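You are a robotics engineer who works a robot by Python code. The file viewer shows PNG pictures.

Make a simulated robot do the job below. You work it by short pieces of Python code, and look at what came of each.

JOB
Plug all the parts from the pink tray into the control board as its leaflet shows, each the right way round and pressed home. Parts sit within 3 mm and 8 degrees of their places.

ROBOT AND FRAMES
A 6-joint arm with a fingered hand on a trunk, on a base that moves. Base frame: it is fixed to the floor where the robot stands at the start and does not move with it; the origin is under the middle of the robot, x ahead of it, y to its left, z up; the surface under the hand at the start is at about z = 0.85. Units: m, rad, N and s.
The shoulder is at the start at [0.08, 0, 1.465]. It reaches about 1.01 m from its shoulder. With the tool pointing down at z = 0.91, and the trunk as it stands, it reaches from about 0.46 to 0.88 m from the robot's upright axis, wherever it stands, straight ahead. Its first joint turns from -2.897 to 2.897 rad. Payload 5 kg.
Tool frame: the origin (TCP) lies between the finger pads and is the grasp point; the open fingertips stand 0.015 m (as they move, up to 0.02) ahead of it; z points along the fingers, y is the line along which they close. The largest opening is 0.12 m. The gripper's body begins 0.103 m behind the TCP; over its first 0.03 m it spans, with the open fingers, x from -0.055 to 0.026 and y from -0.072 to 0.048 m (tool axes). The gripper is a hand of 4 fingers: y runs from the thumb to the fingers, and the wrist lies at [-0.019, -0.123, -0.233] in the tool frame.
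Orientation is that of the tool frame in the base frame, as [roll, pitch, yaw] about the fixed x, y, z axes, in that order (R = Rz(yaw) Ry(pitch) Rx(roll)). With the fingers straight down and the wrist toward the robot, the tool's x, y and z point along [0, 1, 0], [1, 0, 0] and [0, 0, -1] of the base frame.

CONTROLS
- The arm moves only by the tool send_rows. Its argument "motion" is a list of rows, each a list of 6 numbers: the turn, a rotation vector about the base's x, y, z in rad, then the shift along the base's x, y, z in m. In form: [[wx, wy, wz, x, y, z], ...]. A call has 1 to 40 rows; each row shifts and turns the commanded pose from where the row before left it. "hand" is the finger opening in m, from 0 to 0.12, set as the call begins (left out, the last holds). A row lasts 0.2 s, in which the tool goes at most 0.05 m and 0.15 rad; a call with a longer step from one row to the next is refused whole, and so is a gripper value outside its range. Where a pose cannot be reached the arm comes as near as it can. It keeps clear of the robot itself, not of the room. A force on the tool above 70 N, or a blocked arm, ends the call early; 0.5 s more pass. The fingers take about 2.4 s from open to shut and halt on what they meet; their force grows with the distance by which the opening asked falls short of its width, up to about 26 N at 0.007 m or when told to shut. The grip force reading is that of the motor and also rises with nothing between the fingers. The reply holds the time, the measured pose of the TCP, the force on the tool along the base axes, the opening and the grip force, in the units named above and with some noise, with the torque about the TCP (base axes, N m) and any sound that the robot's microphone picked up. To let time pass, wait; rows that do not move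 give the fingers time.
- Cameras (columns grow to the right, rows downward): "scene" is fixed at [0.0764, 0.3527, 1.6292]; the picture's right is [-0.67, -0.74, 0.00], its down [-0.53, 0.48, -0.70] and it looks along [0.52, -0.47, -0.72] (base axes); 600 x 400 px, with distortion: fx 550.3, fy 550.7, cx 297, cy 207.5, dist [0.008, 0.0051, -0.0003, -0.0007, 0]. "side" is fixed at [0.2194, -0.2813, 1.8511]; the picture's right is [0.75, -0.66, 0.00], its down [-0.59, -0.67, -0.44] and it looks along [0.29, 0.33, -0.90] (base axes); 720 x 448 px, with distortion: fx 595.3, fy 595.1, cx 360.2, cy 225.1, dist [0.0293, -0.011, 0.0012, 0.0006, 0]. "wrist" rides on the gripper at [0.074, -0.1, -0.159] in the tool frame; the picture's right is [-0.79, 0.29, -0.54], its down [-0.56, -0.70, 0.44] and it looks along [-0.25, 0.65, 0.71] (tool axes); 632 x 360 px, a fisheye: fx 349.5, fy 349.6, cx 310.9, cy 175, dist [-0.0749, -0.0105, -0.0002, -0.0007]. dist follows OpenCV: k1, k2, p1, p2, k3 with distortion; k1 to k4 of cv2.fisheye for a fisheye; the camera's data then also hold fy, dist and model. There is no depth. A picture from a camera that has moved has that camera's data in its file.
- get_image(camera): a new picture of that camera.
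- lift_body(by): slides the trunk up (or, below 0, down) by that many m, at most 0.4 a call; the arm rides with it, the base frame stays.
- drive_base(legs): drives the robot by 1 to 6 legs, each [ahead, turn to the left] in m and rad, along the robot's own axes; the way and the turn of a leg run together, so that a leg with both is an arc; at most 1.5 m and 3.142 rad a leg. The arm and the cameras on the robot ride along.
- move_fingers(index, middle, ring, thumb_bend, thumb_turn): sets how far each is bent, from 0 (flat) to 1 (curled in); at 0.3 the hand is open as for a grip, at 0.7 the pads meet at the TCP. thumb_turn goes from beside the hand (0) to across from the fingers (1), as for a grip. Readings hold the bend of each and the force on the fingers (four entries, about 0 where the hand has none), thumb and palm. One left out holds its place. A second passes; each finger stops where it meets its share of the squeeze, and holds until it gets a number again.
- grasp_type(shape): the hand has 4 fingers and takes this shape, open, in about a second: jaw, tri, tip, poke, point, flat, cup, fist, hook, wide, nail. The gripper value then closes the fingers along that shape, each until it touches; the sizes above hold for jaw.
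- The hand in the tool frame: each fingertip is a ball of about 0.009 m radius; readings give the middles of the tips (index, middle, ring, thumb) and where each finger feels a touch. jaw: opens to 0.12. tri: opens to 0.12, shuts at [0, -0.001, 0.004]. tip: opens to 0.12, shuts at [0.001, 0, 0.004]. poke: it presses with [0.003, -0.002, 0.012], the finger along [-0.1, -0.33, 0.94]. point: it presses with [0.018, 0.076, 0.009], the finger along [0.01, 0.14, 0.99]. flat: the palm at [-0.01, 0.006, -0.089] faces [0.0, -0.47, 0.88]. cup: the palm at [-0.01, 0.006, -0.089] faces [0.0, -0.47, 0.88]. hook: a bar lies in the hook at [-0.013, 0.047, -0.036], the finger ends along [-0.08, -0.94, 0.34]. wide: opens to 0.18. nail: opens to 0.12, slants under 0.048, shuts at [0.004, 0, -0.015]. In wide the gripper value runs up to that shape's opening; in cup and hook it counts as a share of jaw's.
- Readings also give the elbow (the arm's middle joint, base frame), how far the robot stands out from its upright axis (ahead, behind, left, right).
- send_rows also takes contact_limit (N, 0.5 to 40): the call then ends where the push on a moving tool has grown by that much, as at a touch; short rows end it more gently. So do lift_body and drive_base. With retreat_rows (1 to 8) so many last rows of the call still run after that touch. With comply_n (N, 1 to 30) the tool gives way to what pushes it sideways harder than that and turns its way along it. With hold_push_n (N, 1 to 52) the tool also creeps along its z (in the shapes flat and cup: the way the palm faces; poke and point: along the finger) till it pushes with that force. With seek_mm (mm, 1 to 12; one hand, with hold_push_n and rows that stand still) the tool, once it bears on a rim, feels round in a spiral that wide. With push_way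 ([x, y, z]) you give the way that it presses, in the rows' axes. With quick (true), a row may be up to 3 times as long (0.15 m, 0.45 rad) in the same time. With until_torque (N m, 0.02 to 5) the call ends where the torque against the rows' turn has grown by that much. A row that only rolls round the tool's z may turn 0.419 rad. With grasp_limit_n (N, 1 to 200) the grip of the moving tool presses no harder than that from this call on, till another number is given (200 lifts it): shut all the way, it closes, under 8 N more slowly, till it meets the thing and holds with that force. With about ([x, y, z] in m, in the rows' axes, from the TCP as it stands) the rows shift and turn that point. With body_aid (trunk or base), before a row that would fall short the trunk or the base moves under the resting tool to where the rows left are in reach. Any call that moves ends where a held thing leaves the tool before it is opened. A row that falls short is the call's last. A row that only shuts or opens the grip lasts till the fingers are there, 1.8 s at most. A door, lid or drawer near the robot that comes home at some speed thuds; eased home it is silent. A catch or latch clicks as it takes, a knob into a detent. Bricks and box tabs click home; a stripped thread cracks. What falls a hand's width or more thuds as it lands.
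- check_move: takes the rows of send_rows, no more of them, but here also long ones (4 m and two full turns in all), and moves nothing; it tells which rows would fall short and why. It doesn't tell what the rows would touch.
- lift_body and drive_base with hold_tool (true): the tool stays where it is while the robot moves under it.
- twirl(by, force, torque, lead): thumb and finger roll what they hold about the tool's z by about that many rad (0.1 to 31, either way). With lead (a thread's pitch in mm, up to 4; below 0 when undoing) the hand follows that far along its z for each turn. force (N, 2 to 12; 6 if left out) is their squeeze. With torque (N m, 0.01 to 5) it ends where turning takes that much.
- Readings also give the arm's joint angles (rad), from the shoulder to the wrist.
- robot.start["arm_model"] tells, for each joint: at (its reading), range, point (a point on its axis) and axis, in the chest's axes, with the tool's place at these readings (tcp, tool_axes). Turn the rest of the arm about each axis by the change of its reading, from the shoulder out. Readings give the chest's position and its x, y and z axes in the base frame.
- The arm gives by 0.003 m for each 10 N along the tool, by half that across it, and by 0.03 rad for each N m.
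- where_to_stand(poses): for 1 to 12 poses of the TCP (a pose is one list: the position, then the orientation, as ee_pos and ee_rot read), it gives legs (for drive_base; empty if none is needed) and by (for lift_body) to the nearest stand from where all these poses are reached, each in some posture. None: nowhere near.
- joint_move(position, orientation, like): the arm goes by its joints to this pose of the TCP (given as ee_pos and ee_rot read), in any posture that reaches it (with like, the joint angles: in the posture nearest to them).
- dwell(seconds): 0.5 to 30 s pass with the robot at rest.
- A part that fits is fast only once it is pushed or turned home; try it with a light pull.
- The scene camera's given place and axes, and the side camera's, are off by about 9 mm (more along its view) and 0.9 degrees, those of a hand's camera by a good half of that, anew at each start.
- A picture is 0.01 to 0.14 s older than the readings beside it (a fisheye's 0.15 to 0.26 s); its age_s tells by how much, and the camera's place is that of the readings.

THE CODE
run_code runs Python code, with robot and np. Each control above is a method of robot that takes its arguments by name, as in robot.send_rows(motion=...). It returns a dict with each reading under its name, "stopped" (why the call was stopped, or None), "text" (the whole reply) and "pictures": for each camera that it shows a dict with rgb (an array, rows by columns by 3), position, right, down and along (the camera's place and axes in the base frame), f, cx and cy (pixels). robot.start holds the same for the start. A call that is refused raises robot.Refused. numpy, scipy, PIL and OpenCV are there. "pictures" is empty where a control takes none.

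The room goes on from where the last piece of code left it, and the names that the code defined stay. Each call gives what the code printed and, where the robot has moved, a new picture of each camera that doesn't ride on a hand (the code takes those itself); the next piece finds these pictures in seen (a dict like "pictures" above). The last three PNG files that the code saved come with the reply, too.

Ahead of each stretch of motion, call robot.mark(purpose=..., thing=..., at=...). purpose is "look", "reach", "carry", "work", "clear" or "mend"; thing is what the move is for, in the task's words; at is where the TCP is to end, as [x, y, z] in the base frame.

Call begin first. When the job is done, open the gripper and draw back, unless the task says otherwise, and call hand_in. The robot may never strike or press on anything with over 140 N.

Request:
begin()

```text
The code runs in /workdir/runs/start0.
clock: 0.0
ee_pos: [0.4526, -0.4388, 1.0872]
ee_rot: [3.141, 0.001, 1.572]
contact_force: [0.5, -0.4, -0.3]
moment: [0.04, 0.01, 0.03]
opening: 0.1197
grip_force: 0.1
shape: jaw
bend: [0.3, 0.3, 0.3, 0.3, 0.97]
finger forces: [0.0, 0.0, 0.0, 0.0, 0.0, 0.0]
fingertips: [[0.0084, 0.0676, 0.004], [-0.0145, 0.0692, 0.0047], [-0.0365, 0.0689, 0.0002], [0.0004, -0.0701, 0.0022]]
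joint angles: [1.07, 0.524, 0.0, 1.747, 0.585, -1.868, -0.778]
elbow: [0.1914, -0.2084, 1.1297]
trunk travel left (down, up): [-0.744, 0.096]
robot x, y, heading: [0.0008, -0.003, -0.003]
stands out: [0.545, 0.296, 0.338, 0.513]
chest position: [0.001, -0.0013, 1.4648]
chest axes: [[1.0, 0.0, -0.0001], [0.0, 1.0, 0.0002], [0.0001, -0.0002, 1.0]]
at 0 s; pictures: scene, side
```

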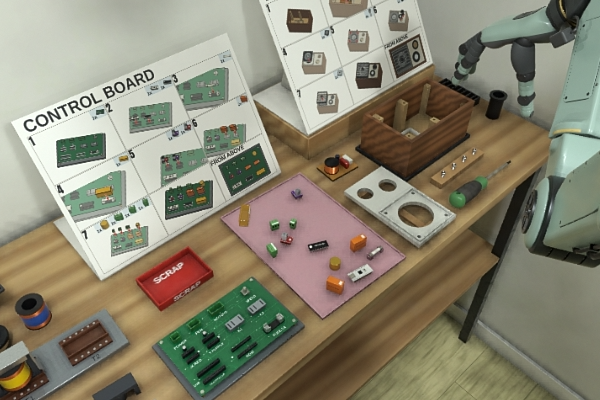

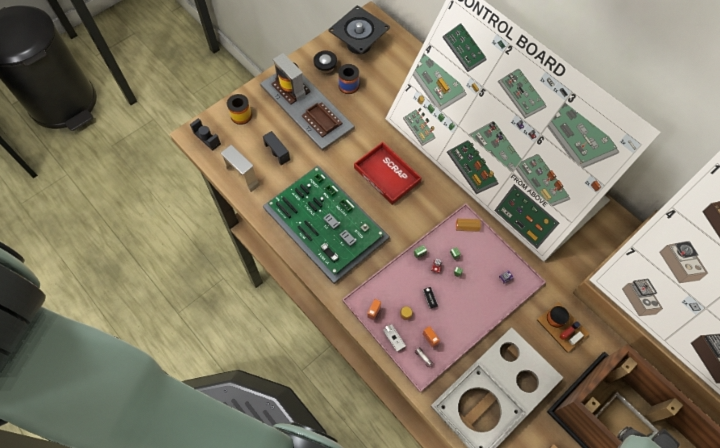

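```python
import cv2, pprint
from PIL import Image
S=robot.start
for k,v in S.items():
    if k=='pictures':
        for c,p in v.items(): print(c,{kk:(vv.shape if kk=='rgb' else vv) for kk,vv in p.items()})
    elif k!='text': print(k,v)
def crop(rgb,box,s,name):
    im=Image.fromarray(rgb).crop(box); im=im.resize((int(im.width*s),int(im.height*s)),Image.LANCZOS); im.save(name)
w=robot.get_image(camera='wrist')
print(w.keys()); print({kk:(vv.shape if kk=='rgb' else vv) for kk,vv in w['pictures']['wrist'].items()})
Image.fromarray(w['pictures']['wrist']['rgb']).resize((1264,720)).save('w0.png')
crop(S['pictures']['scene']['rgb'],(0,20,300,290),4.5,'a.png')
crop(S['pictures']['side']['rgb'],(380,0,670,270),4.5,'b.png')
```

```text
stopped None
clock 0.0
ee_pos [0.4526, -0.4388, 1.0872]
ee_rot [3.141, 0.001, 1.572]
contact_force [0.5, -0.4, -0.3]
moment [0.04, 0.01, 0.03]
opening 0.1197
grip_force 0.1
shape jaw
bend [0.3, 0.3, 0.3, 0.3, 0.97]
finger forces [0.0, 0.0, 0.0, 0.0, 0.0, 0.0]
fingertips [[0.0084, 0.0676, 0.004], [-0.0145, 0.0692, 0.0047], [-0.0365, 0.0689, 0.0002], [0.0004, -0.0701, 0.0022]]
joint angles [1.07, 0.524, 0.0, 1.747, 0.585, -1.868, -0.778]
elbow [0.1914, -0.2084, 1.1297]
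trunk travel left (down, up) [-0.744, 0.096]
robot x, y, heading [0.0008, -0.003, -0.003]
stands out [0.545, 0.296, 0.338, 0.513]
chest position [0.001, -0.0013, 1.4648]
chest axes [[1.0, 0.0, -0.0001], [0.0, 1.0, 0.0002], [0.0001, -0.0002, 1.0]]
scene {'position': array([0.0764, 0.3527, 1.6292]), 'right': array([-0.6677, -0.7444,  0.    ]), 'down': array([-0.5339,  0.4789, -0.6969]), 'along': array([ 0.5188, -0.4653, -0.7172]), 'f': 550.3, 'cx': 297.0, 'cy': 207.5, 'fy': 550.7, 'dist': array([ 0.008 ,  0.0051, -0.0003, -0.0007,  0.    ]), 'model': 'radial', 'age_s': 0.094, 'rgb': (400, 600, 3)}
wrist {'position': array([ 0.353 , -0.364 ,  1.2464]), 'right': array([ 0.2867, -0.7896,  0.5425]), 'down': array([-0.7012, -0.5589, -0.4427]), 'along': array([ 0.6528, -0.2535, -0.7139]), 'f': 349.5, 'cx': 310.9, 'cy': 175.0, 'fy': 349.6, 'dist': array([-0.0749, -0.0105, -0.0002, -0.0007]), 'model': 'fisheye', 'age_s': 0.21, 'rgb': (360, 632, 3)}
side {'position': array([ 0.2194, -0.2813,  1.8511]), 'right': array([ 0.7511, -0.6602,  0.    ]), 'down': array([-0.593 , -0.6747, -0.4394]), 'along': array([ 0.2901,  0.3301, -0.8983]), 'f': 595.3, 'cx': 360.2, 'cy': 225.1, 'fy': 595.1, 'dist': array([ 0.0293, -0.011 ,  0.0012,  0.0006,  0.    ]), 'model': 'radial', 'age_s': 0.089, 'rgb': (448, 720, 3)}
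arm_model {'at': [1.07041, 0.5229, 0.0, 1.7469, 0.58503, -1.86803, -0.77877], 'range': [[-2.86234, 2.86234], [-1.15192, 2.16421], [0.0, 0.0], [0.03491, 2.56563], [-2.86234, 2.86234], [-2.00713, 2.00713], [-3.00197, 3.00197]], 'point': [[0.0799, 0.0003, 0.1051], [0.0799, 0.0002, 0.0001], [0.1092, -0.0533, -0.1057], [0.1935, -0.2076, -0.3333], [0.2454, -0.3025, -0.2929], [0.3303, -0.4577, -0.1441], [0.3724, -0.4577, -0.2]], 'axis': [[0.0001, -0.0002, -1.0], [-0.8774, -0.4797, 0.0], [0.0, 0.0, 0.0], [-0.8774, -0.4797, 0.0], [0.3671, -0.6715, 0.6436], [-0.561, -0.7118, -0.4226], [0.6019, -0.0002, -0.7986]], 'slides': [False, False, False, False, False, False, False], 'tcp': [0.4532, -0.4383, -0.3771], 'tool_axes': [[0.0001, 1.0, -0.0002], [1.0, -0.0001, 0.0001], [0.0001, -0.0002, -1.0]]}
dict_keys(['stopped', 'text', 'taken', 'pictures'])
{'position': array([ 0.353 , -0.364 ,  1.2464]), 'right': array([ 0.2867, -0.7896,  0.5425]), 'down': array([-0.7012, -0.5589, -0.4427]), 'along': array([ 0.6528, -0.2535, -0.7139]), 'f': 349.5, 'cx': 310.9, 'cy': 175.0, 'fy': 349.6, 'dist': array([-0.0749, -0.0105, -0.0002, -0.0007]), 'model': 'fisheye', 'age_s': 0.21, 'rgb': (360, 632, 3)}
at 0 s; pictures: w0.png, a.png, b.png
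```

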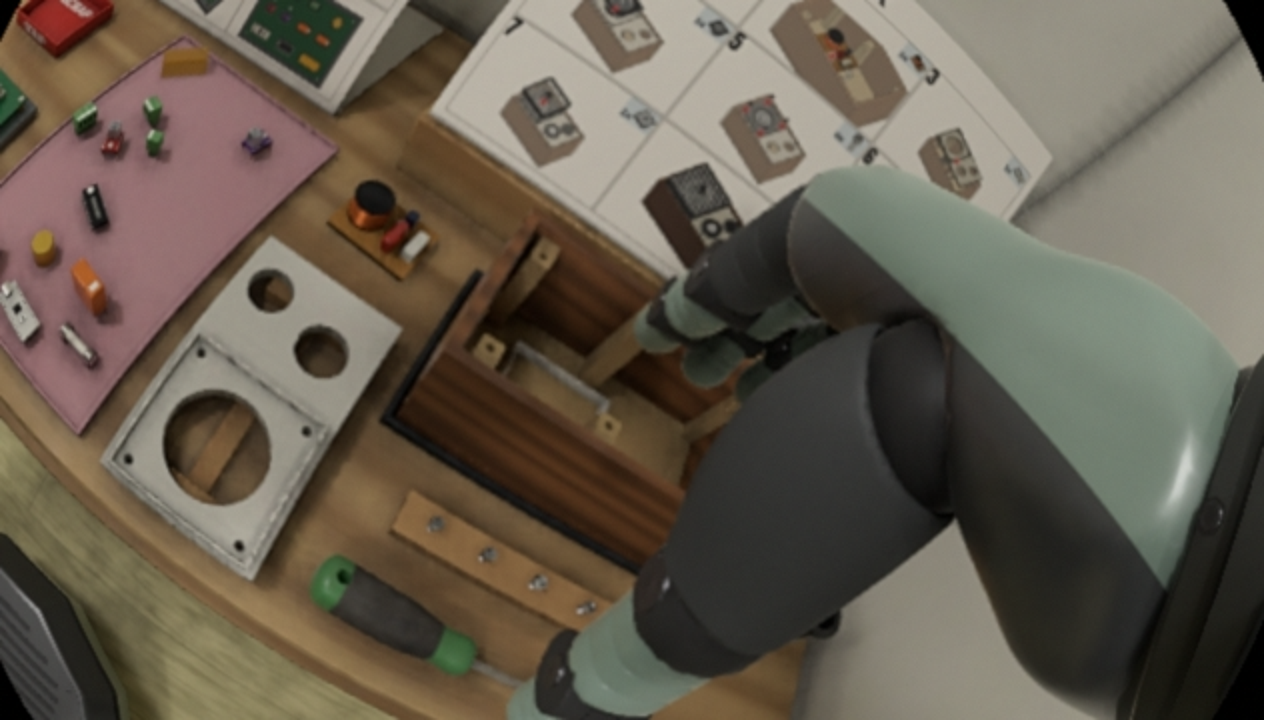

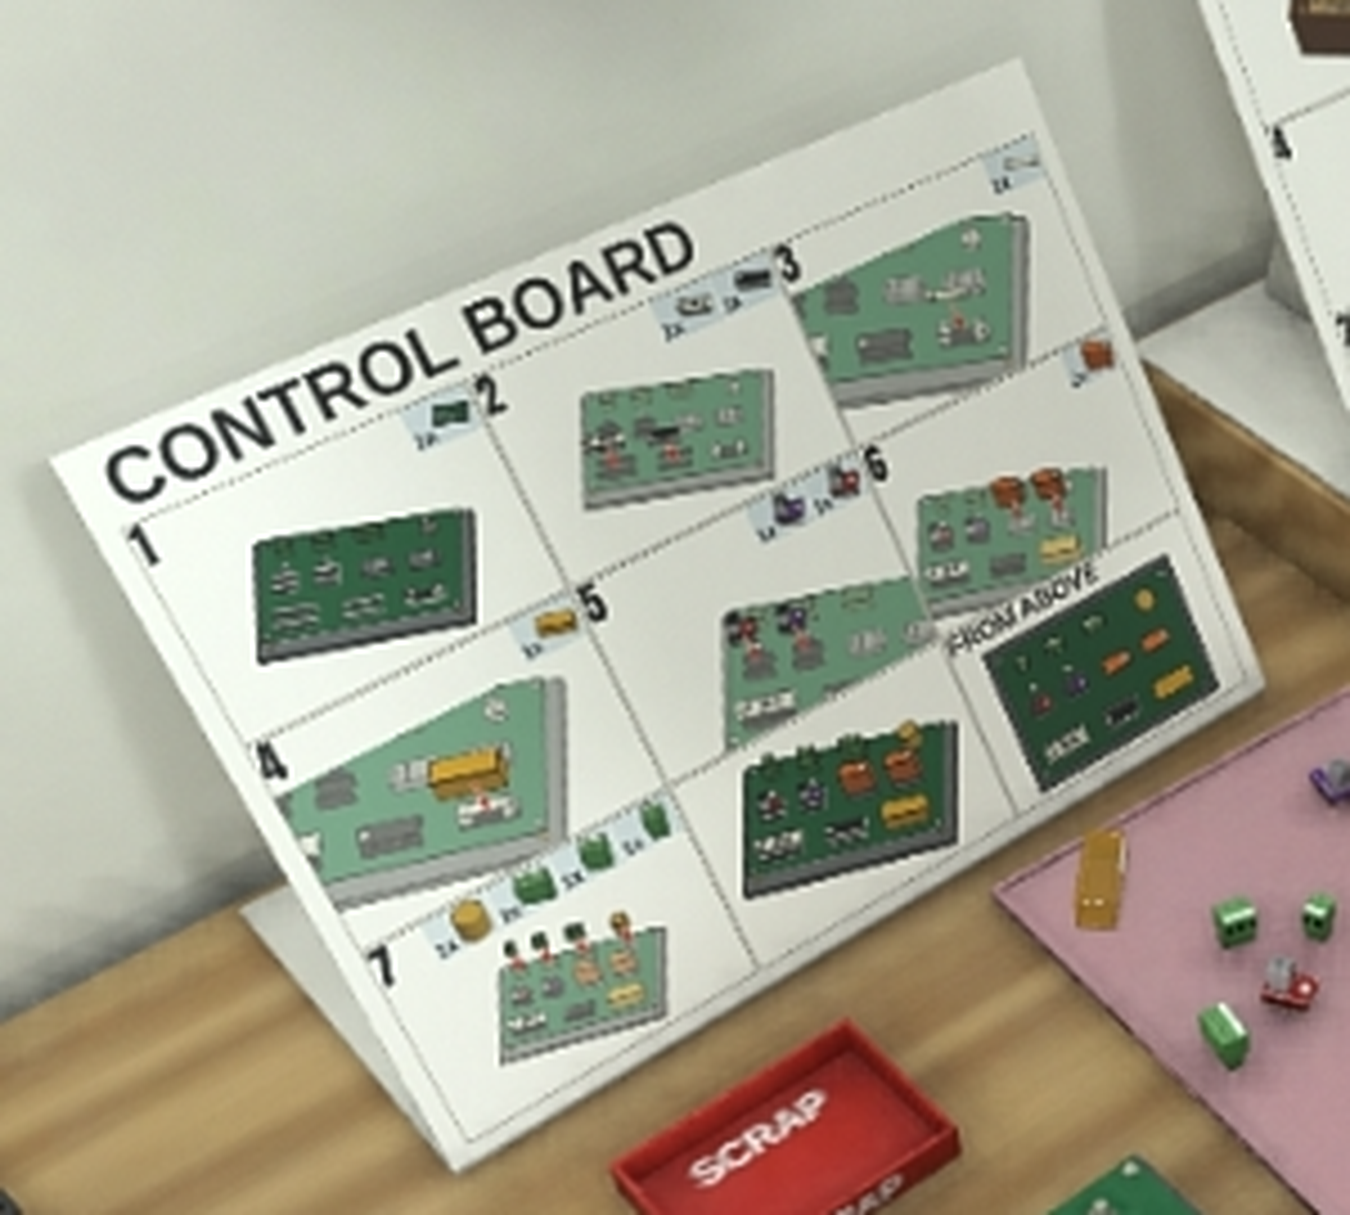

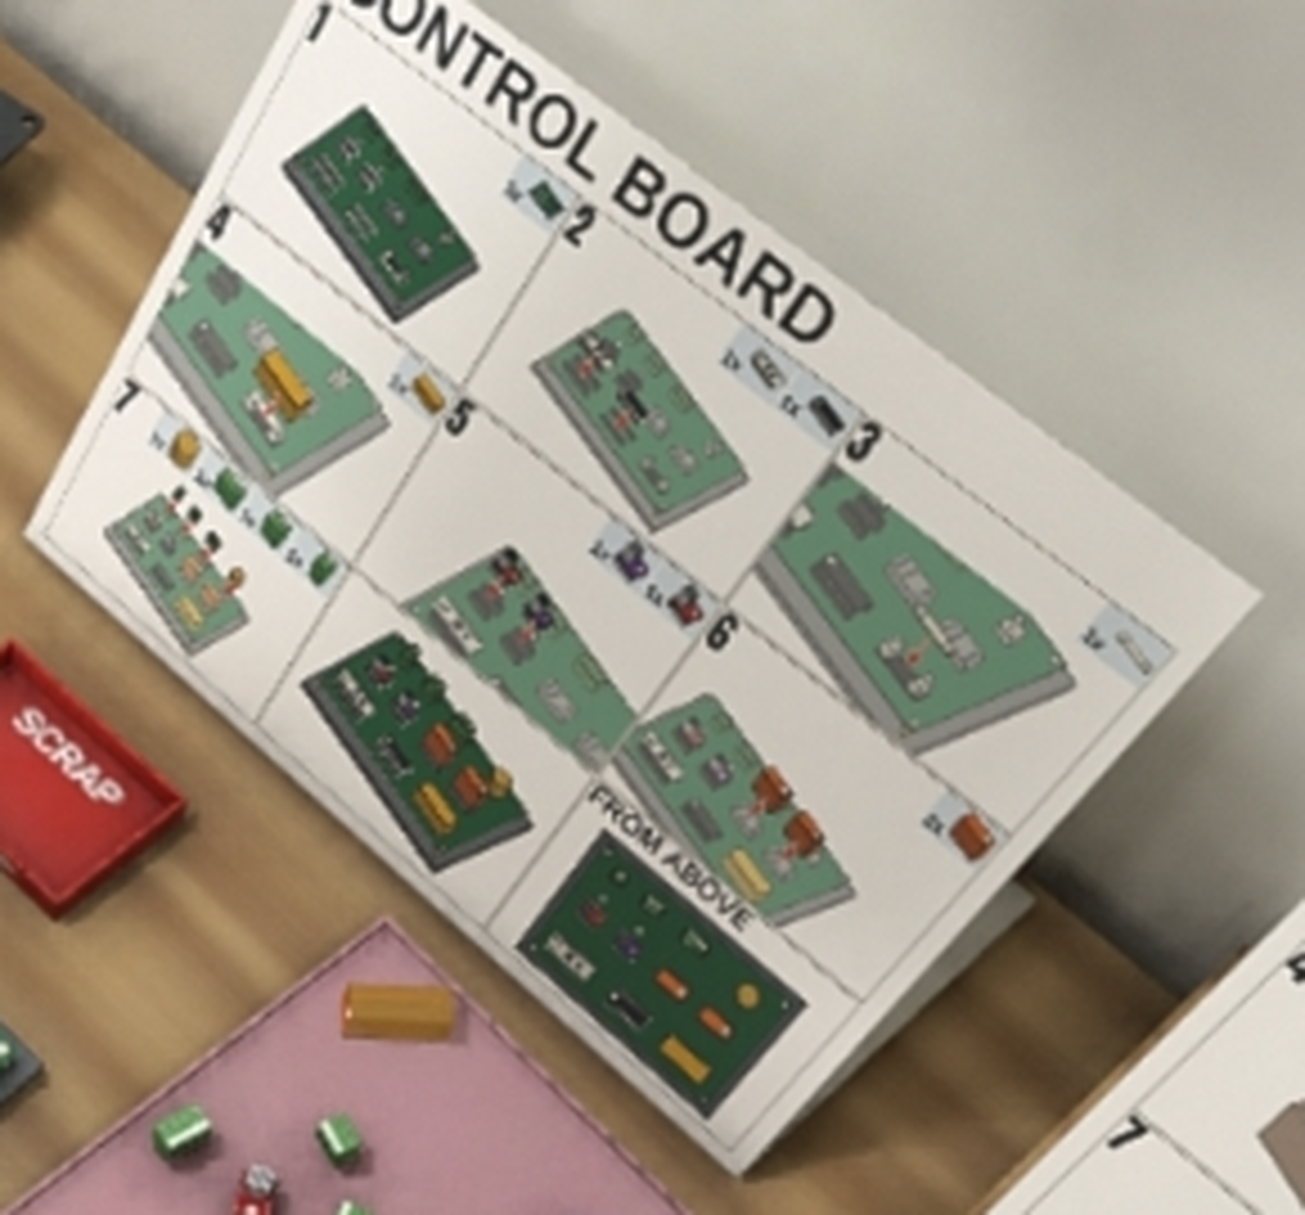

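```python
def avg(cam,n=8):
    ps=[robot.get_image(camera=cam)['pictures'][cam] for i in range(n)]
    p=dict(ps[-1]); p['f32']=np.mean([q['rgb'].astype(np.float32) for q in ps],0); p['rgb']=np.clip(p['f32']+.5,0,255).astype(np.uint8); p['all']=[q['rgb'] for q in ps]
    return p
sc0=avg('scene',12); sd0=avg('side',12); wr0=avg('wrist',8)
print(np.std(np.array(sc0['all'],float),0).mean(),np.std(np.array(sd0['all'],float),0).mean(),np.std(np.array(wr0['all'],float),0).mean())
crop(sc0['rgb'],(145,265,315,400),8,'a.png')
crop(sd0['rgb'],(255,155,400,290),9,'b.png')
crop(sc0['rgb'],(215,165,415,325),7,'c.png')
print(robot.get_image(camera='scene')['text'])
```

```text
0.7210875651016976 0.7166892825808289 4.875709093064017
taken
at 0 s; pictures: a.png, b.png, c.png
```

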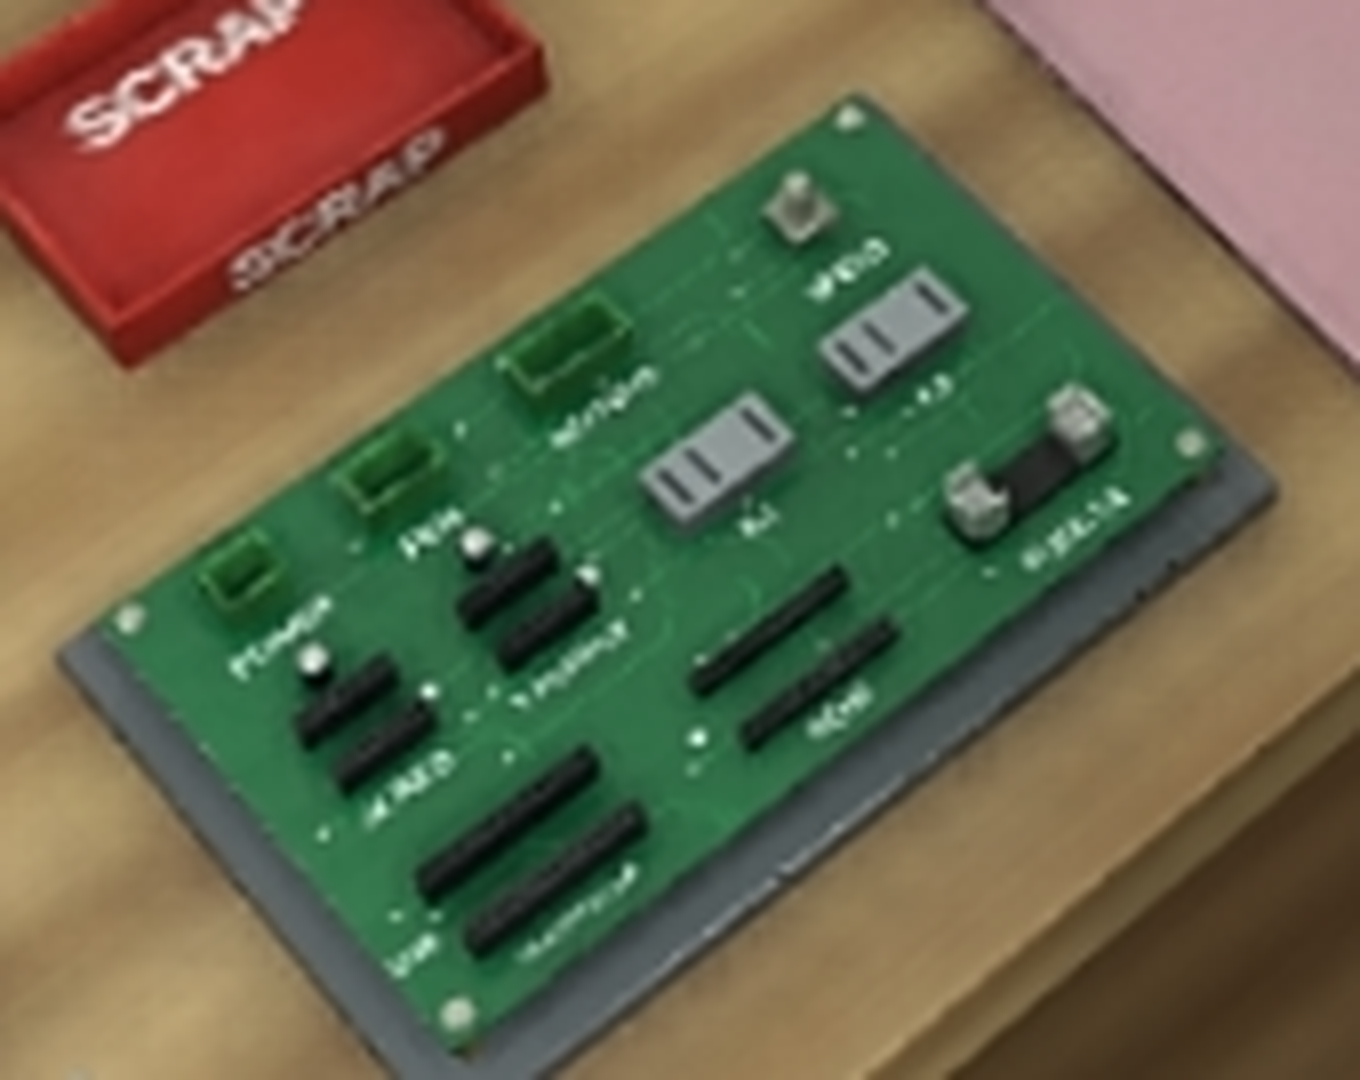

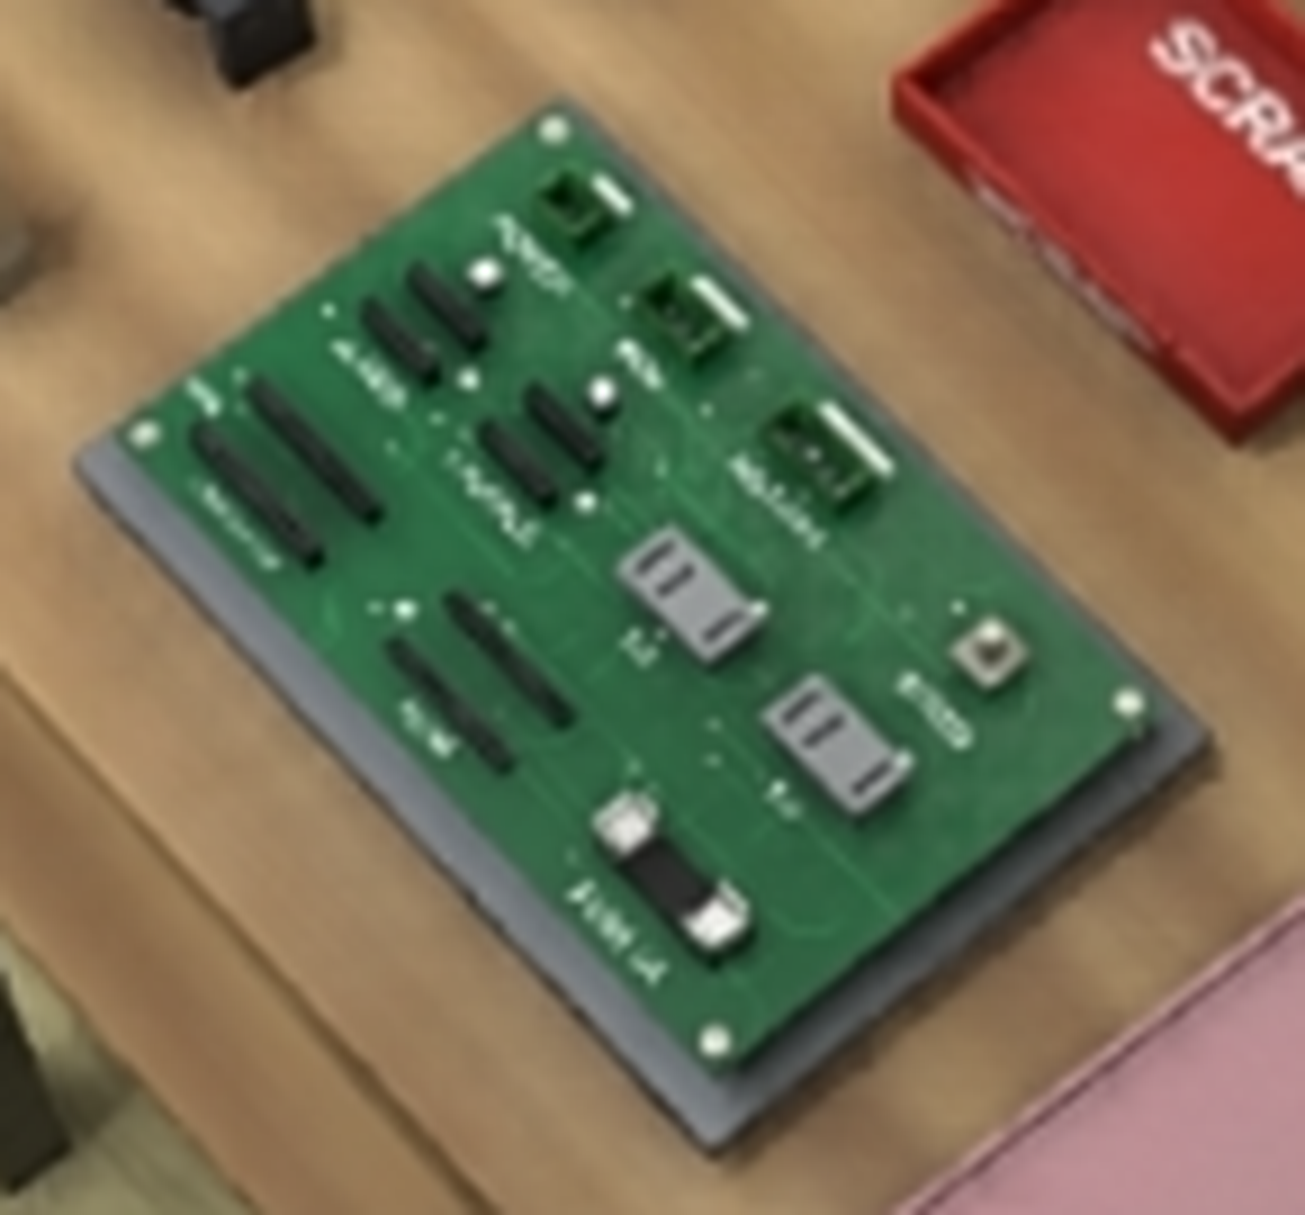

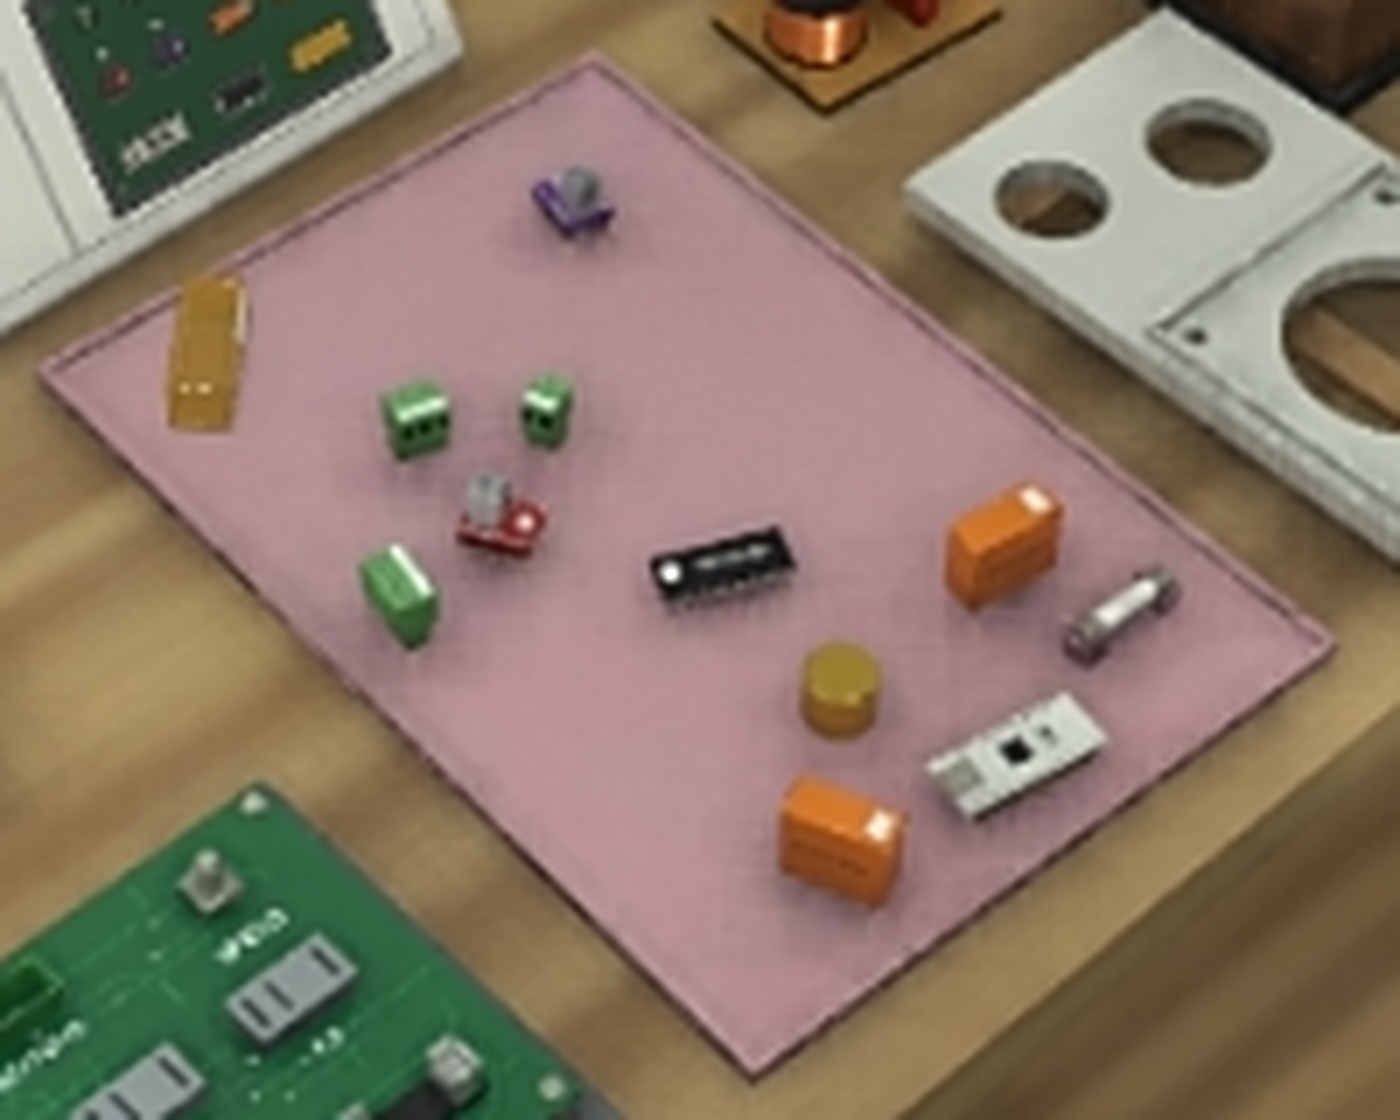

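```python
crop(sd0['rgb'],(335,195,555,395),6.2,'a.png')
def rect_leaf(rgb,src,name,W=1500,H=1050):
    M=cv2.getPerspectiveTransform(np.float32(src),np.float32([[0,0],[W,0],[W,H],[0,H]]))
    o=cv2.warpPerspective(rgb,M,(W,H),flags=cv2.INTER_LANCZOS4); Image.fromarray(o).save(name); return o
l1=rect_leaf(sc0['rgb'],[[50/4.5,20+460/4.5],[1020/4.5,20+58/4.5],[1265/4.5,20+685/4.5],[455/4.5,20+1170/4.5]],'b.png')
l2=rect_leaf(sd0['rgb'],[[380+335/4.5,-70/4.5],[380+1262/4.5,595/4.5],[380+738/4.5,1175/4.5],[380+25/4.5,530/4.5]],'c.png')
```

```text
at 0 s; pictures: a.png, b.png, c.png
```

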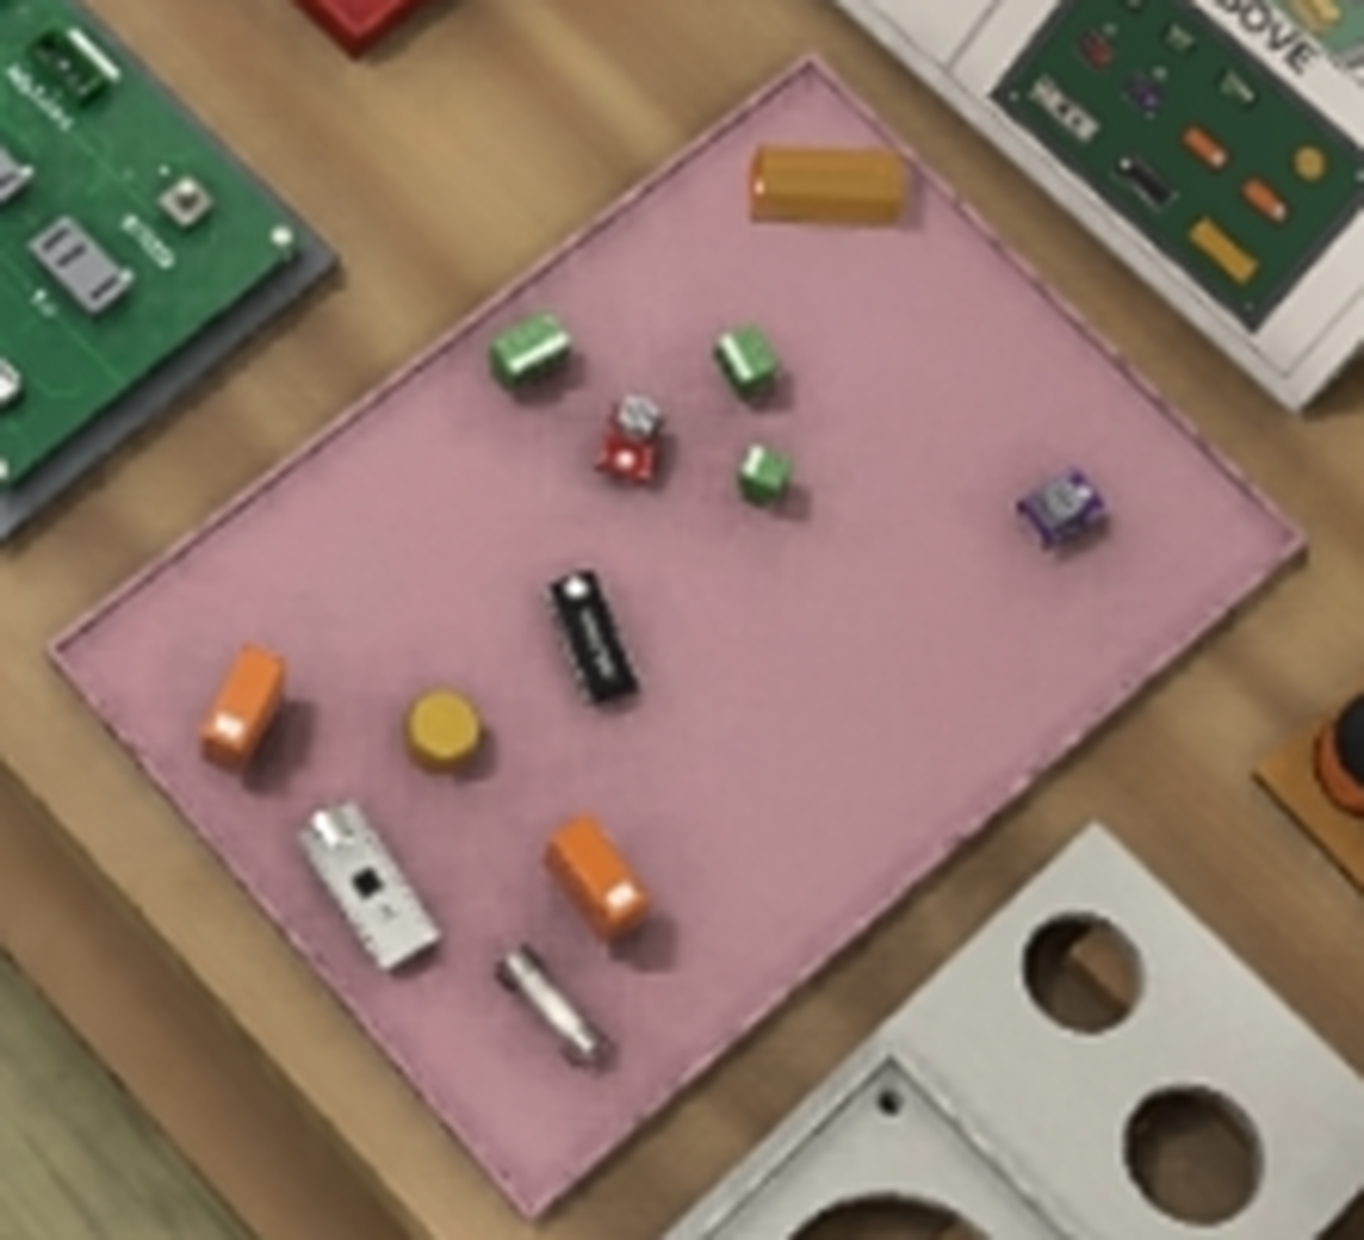

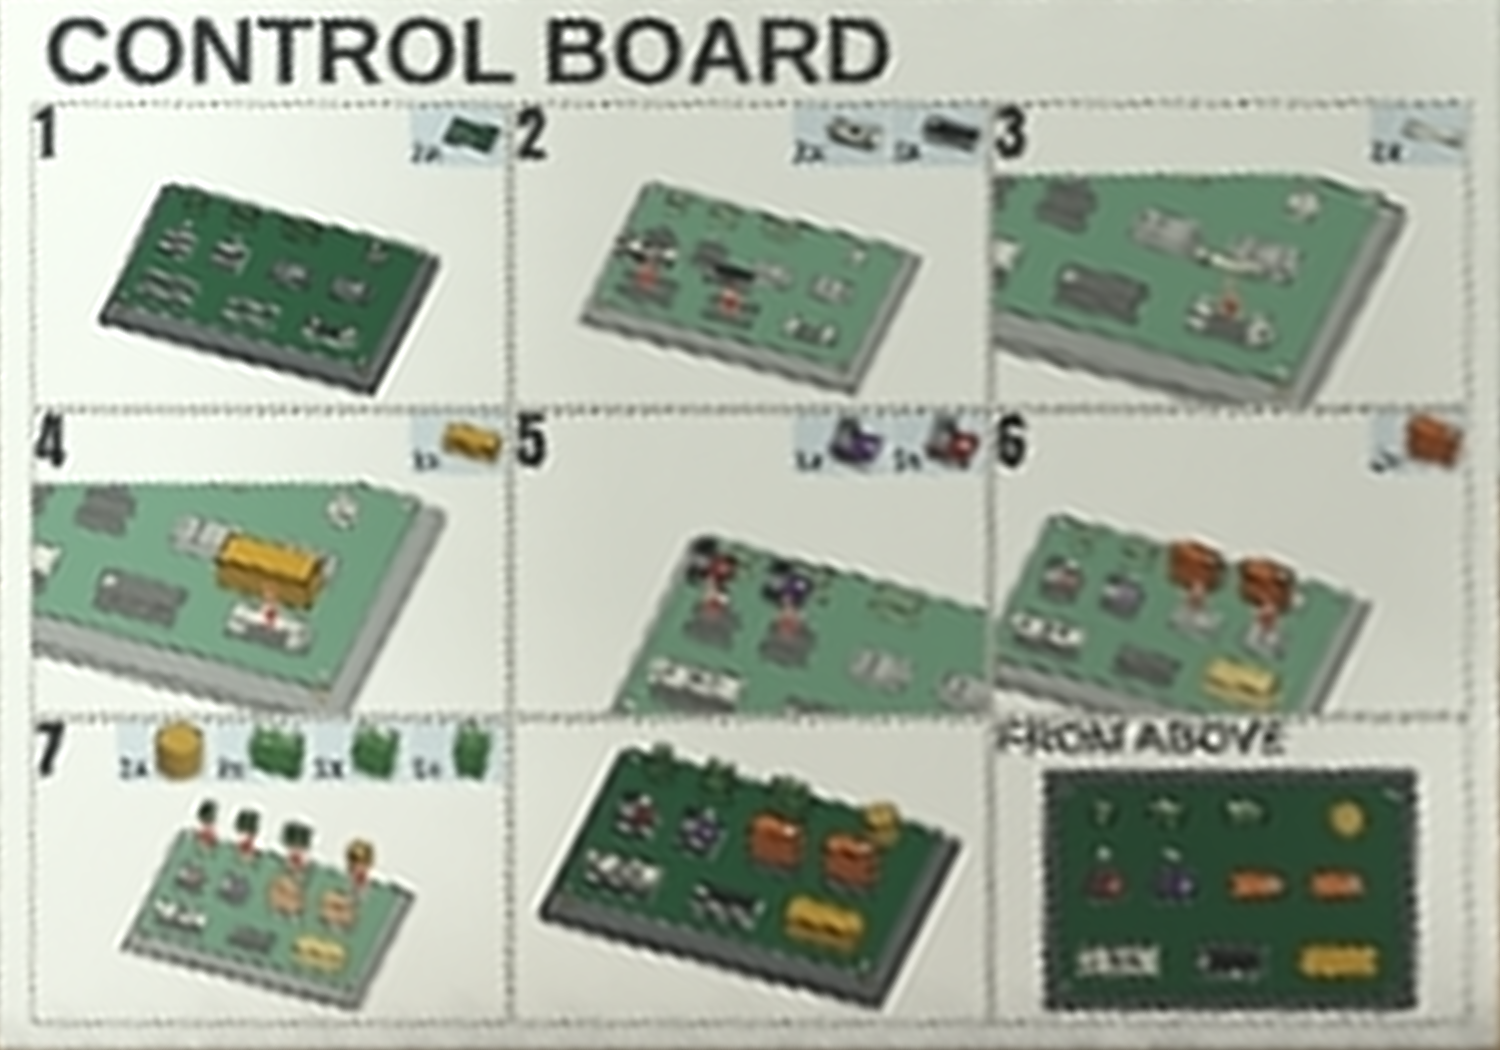

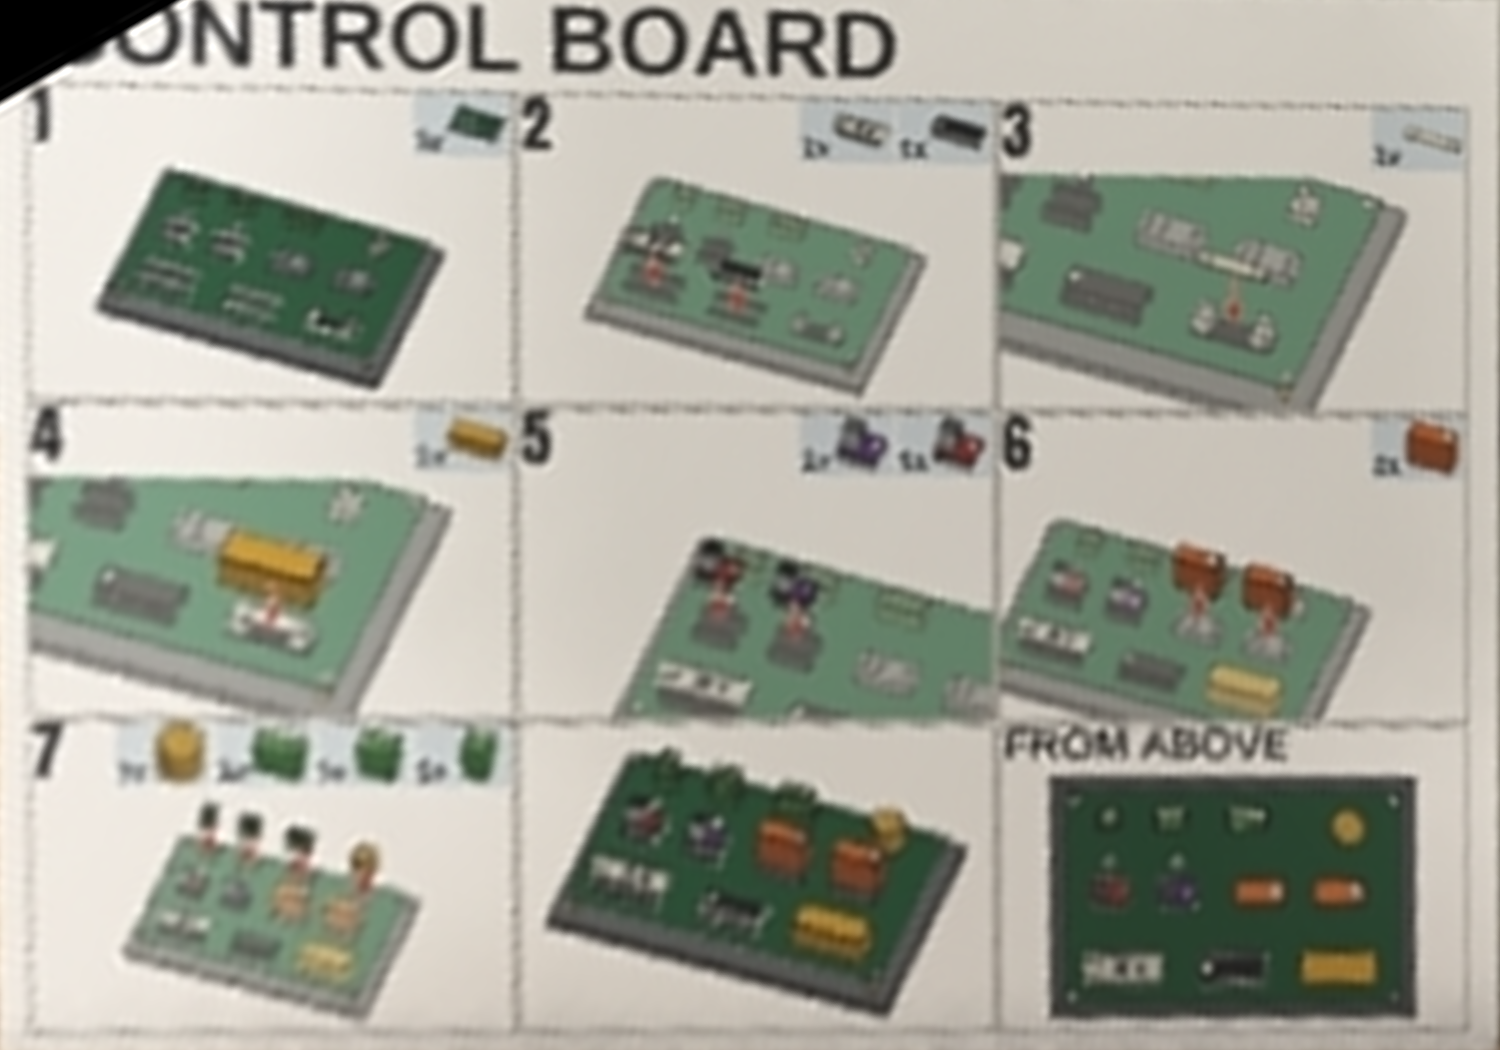

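```python
lib = r'''
import numpy as np, cv2
from PIL import Image, ImageDraw
from scipy.spatial.transform import Rotation as Rot
from scipy.optimize import least_squares
np.set_printoptions(precision=4,suppress=True,linewidth=160)
def camR(p):
    M=np.array([p['right'],p['down'],p['along']],float); u,s,v=np.linalg.svd(M); return u@v   # world->cam
def Kof(p): return np.array([[p['f'],0,p['cx']],[0,p['fy'],p['cy']],[0,0,1.]])
def projc(p,Xc):
    x=Xc[...,0]/Xc[...,2]; y=Xc[...,1]/Xc[...,2]; d=p['dist']
    if p['model']=='fisheye':
        r=np.hypot(Xc[...,0],Xc[...,1])+1e-12; th=np.arctan2(r,Xc[...,2]); t2=th*th
        td=th*(1+t2*(d[0]+t2*(d[1]+t2*(d[2]+t2*d[3])))); xd=td*Xc[...,0]/r; yd=td*Xc[...,1]/r
    else:
        r2=x*x+y*y; k=1+d[0]*r2+d[1]*r2*r2+d[4]*r2**3
        xd=x*k+2*d[2]*x*y+d[3]*(r2+2*x*x); yd=y*k+d[2]*(r2+2*y*y)+2*d[3]*x*y
    return np.stack([p['f']*xd+p['cx'],p['fy']*yd+p['cy']],-1)
def proj(p,X):
    X=np.asarray(X,float); return projc(p,(X-np.asarray(p['position']))@camR(p).T)
def ray(p,uv):
    uv=np.asarray(uv,float).reshape(-1,1,2)
    if p['model']=='fisheye': n=cv2.fisheye.undistortPoints(uv,Kof(p),np.array(p['dist'],float))
    else: n=cv2.undistortPoints(uv,Kof(p),np.array(p['dist'],float))
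    n=n.reshape(-1,2); d=np.c_[n,np.ones(len(n))]@camR(p); return d/np.linalg.norm(d,axis=1,keepdims=True)
def onz(p,uv,z):
    d=ray(p,uv); o=np.asarray(p['position']); return np.squeeze(o+d*((z-o[2])/d[:,2])[:,None])
def tri(obs):
    A=np.zeros((3,3)); b=np.zeros(3)
    for p,uv in obs:
        d=ray(p,uv)[0]; M=np.eye(3)-np.outer(d,d); A+=M; b+=M@np.asarray(p['position'])
    X=np.linalg.solve(A,b); return X,[np.round(proj(p,X)-np.asarray(uv),2) for p,uv in obs]
def crop(rgb,box,s,name=None,grid=0):
    # exact mapping: out pixel (U,V) -> src (box0+U/s, box1+V/s)
    W=int((box[2]-box[0])*s); H=int((box[3]-box[1])*s)
    o=cv2.warpAffine(rgb,np.array([[1/s,0,box[0]],[0,1/s,box[1]]]),(W,H),flags=cv2.INTER_CUBIC|cv2.WARP_INVERSE_MAP)
    o=np.clip(o,0,255).astype(np.uint8)
    if name: Image.fromarray(o).save(name)
    return o
def ortho(p,c,half,z,res,ang=0.,key='rgb'):
    # top view: picture up = +x rotated by ang, picture right = -y rotated by ang
    hx,hy=(half,half) if np.isscalar(half) else half
    nu=int(round(2*hy/res)); nv=int(round(2*hx/res))
    U,V=np.meshgrid(np.arange(nu),np.arange(nv)); a=hx-V*res; b=hy-U*res
    X=np.stack([c[0]+a*np.cos(ang)-b*np.sin(ang),c[1]+a*np.sin(ang)+b*np.cos(ang),np.full(a.shape,z)],-1)
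    uv=proj(p,X).astype(np.float32)
    return np.clip(cv2.remap(p[key],uv[...,0],uv[...,1],cv2.INTER_CUBIC),0,255).astype(np.uint8)
def save(a,name): Image.fromarray(np.clip(a,0,255).astype(np.uint8)).save(name)
def blob(p,uv,r=2.5,ch=None,dark=False):
    im=p.get('f32',p['rgb']).astype(np.float32); g=im.min(2) if ch is None else im[...,ch]
    if dark: g=255-im.max(2)
    uv=np.array(uv,float)
    for i in range(6):
        x0,y0=int(round(uv[0])),int(round(uv[1])); n=int(r+2)
        P=g[y0-n:y0+n+1,x0-n:x0+n+1]; Y,X=np.mgrid[y0-n:y0+n+1,x0-n:x0+n+1]
        d=np.hypot(X-uv[0],Y-uv[1]); bg=np.median(P[(d>r)&(d<r+2)]); w=np.clip(P-bg-0.2*(P[d<r].max()-bg),0,None)*np.clip(r+.5-d,0,1)
        uv=np.array([(w*X).sum(),(w*Y).sum()])/w.sum()
    return uv
'''
open('lib.py','w').write(lib); exec(lib)
def fromcrop(U,V,box,s): return np.array([box[0]+(U+.5)/s-.5,box[1]+(V+.5)/s-.5])
A=lambda U,V: fromcrop(U,V,(145,265),8); B=lambda U,V: fromcrop(U,V,(255,155),9)
C=lambda U,V: fromcrop(U,V,(215,165),7); D=lambda U,V: fromcrop(U,V,(335,195),6.2)
F={'sFL':(A(130,617),B(553,129)),'sFR':(A(849,117),B(1128,702)),'sNR':(A(1191,444),B(715,1041)),'sNL':(A(457,1014),B(144,433)),
'capX':(A(313,660),B(484,272)),'capY':(A(476,545),B(602,391)),'dotROM':(A(698,738),B(405,609)),
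'romdot':(C(670,571),D(576,587)),'reddot':(C(525,523),D(625,459)),'rel1':(C(880,825),D(229,726)),'rel2':(C(1035,498),D(621,896))}
obs0={}
for k,(a,b) in F.items():
    a=blob(sc0,a); b=blob(sd0,b); obs0[k]=(a,b); print(k,a,b,*tri([(sc0,a),(sd0,b)]))
for k,(a,b) in {'tFL':(C(38,373),D(812,55)),'tFR':(C(595,50),D(1305,540)),'tNR':(C(1335,640),D(535,1218)),'tNL':(C(755,1075),D(48,652)),'knob':(C(840,672),D(443,724)),'mcu':(C(1016,750),D(367,881))}.items():
    obs0[k]=(a,b); print(k,*tri([(sc0,a),(sd0,b)]))
```

```text
sFL [160.6565 341.8631] [316.0658 168.8453] [0.5436 0.2157 0.8862] [array([-1.6 , -1.14]), array([-0.62,  1.45])]
sFR [250.7088 279.2121] [379.9579 232.5314] [0.5463 0.0386 0.8827] [array([-1.3 , -0.93]), array([-0.64,  1.35])]
sNR [293.4116 319.9246] [333.9486 270.2082] [0.438  0.0381 0.883 ] [array([-0.98, -0.68]), array([-0.52,  0.95])]
sNL [201.6788 391.2198] [270.5766 202.6807] [0.4353 0.2149 0.8871] [array([-1.24, -0.89]), array([-0.54,  1.05])]
capX [183.5932 346.8559] [308.4114 184.7256] [0.5094 0.1957 0.8921] [array([-1.46, -1.05]), array([-0.6 ,  1.32])]
capY [203.9167 332.1785] [321.4531 197.9576] [0.5098 0.1584 0.8918] [array([-1.4 , -1.01]), array([-0.61,  1.31])]
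dotROM [231.6984 356.704 ] [299.5118 222.3074] [0.4509 0.1498 0.8847] [array([-0.99, -0.7 ]), array([-0.46,  0.89])]
romdot [310.3546 246.4133] [427.3615 289.209 ] [ 0.5395 -0.0923  0.8701] [array([-1.13, -0.78]), array([-0.64,  1.27])]
reddot [289.5991 239.1469] [435.3538 268.5962] [ 0.5761 -0.0745  0.8724] [array([-1.16, -0.82]), array([-0.64,  1.32])]
rel1 [340.255  282.4947] [371.3497 311.6307] [ 0.435  -0.063   0.8927] [array([-0.82, -0.54]), array([-0.47,  0.84])]
rel2 [362.4243 235.8022] [434.7034 338.9917] [ 0.4821 -0.1658  0.8912] [array([-0.87, -0.57]), array([-0.53,  1.  ])]
tFL [ 0.7132 -0.0166  0.8626] [array([-1.65, -1.25]), array([-0.82,  1.94])]
tFR [ 0.7068 -0.2171  0.8633] [array([-1.01, -0.74]), array([-0.62,  1.34])]
tNR [ 0.4134 -0.2085  0.8619] [array([-0.74, -0.45]), array([-0.47,  0.83])]
tNL [ 0.4179 -0.0072  0.8641] [array([-0.85, -0.57]), array([-0.47,  0.83])]
knob [ 0.483  -0.098   0.8767] [array([-0.89, -0.6 ]), array([-0.52,  0.97])]
mcu [ 0.4387 -0.1156  0.8725] [array([-0.84, -0.54]), array([-0.5,  0.9])]
at 0 s; pictures: none, as the robot has not moved
```

```python
a=ortho(sd0,(0.563,-0.11),(0.16,0.11),0.872,0.0003); b=ortho(sc0,(0.563,-0.11),(0.16,0.11),0.872,0.0003)
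save(np.hstack([a,b]),'a.png')
a=ortho(sd0,(0.49,0.127),(0.07,0.105),0.885,0.0002); b=ortho(sc0,(0.49,0.127),(0.07,0.105),0.885,0.0002)
save(np.vstack([a,b]),'b.png')
import inspect
print([m for m in dir(robot) if not m.startswith('_')])
```

```text
['Refused', 'start']
at 0 s; pictures: a.png, b.png
```

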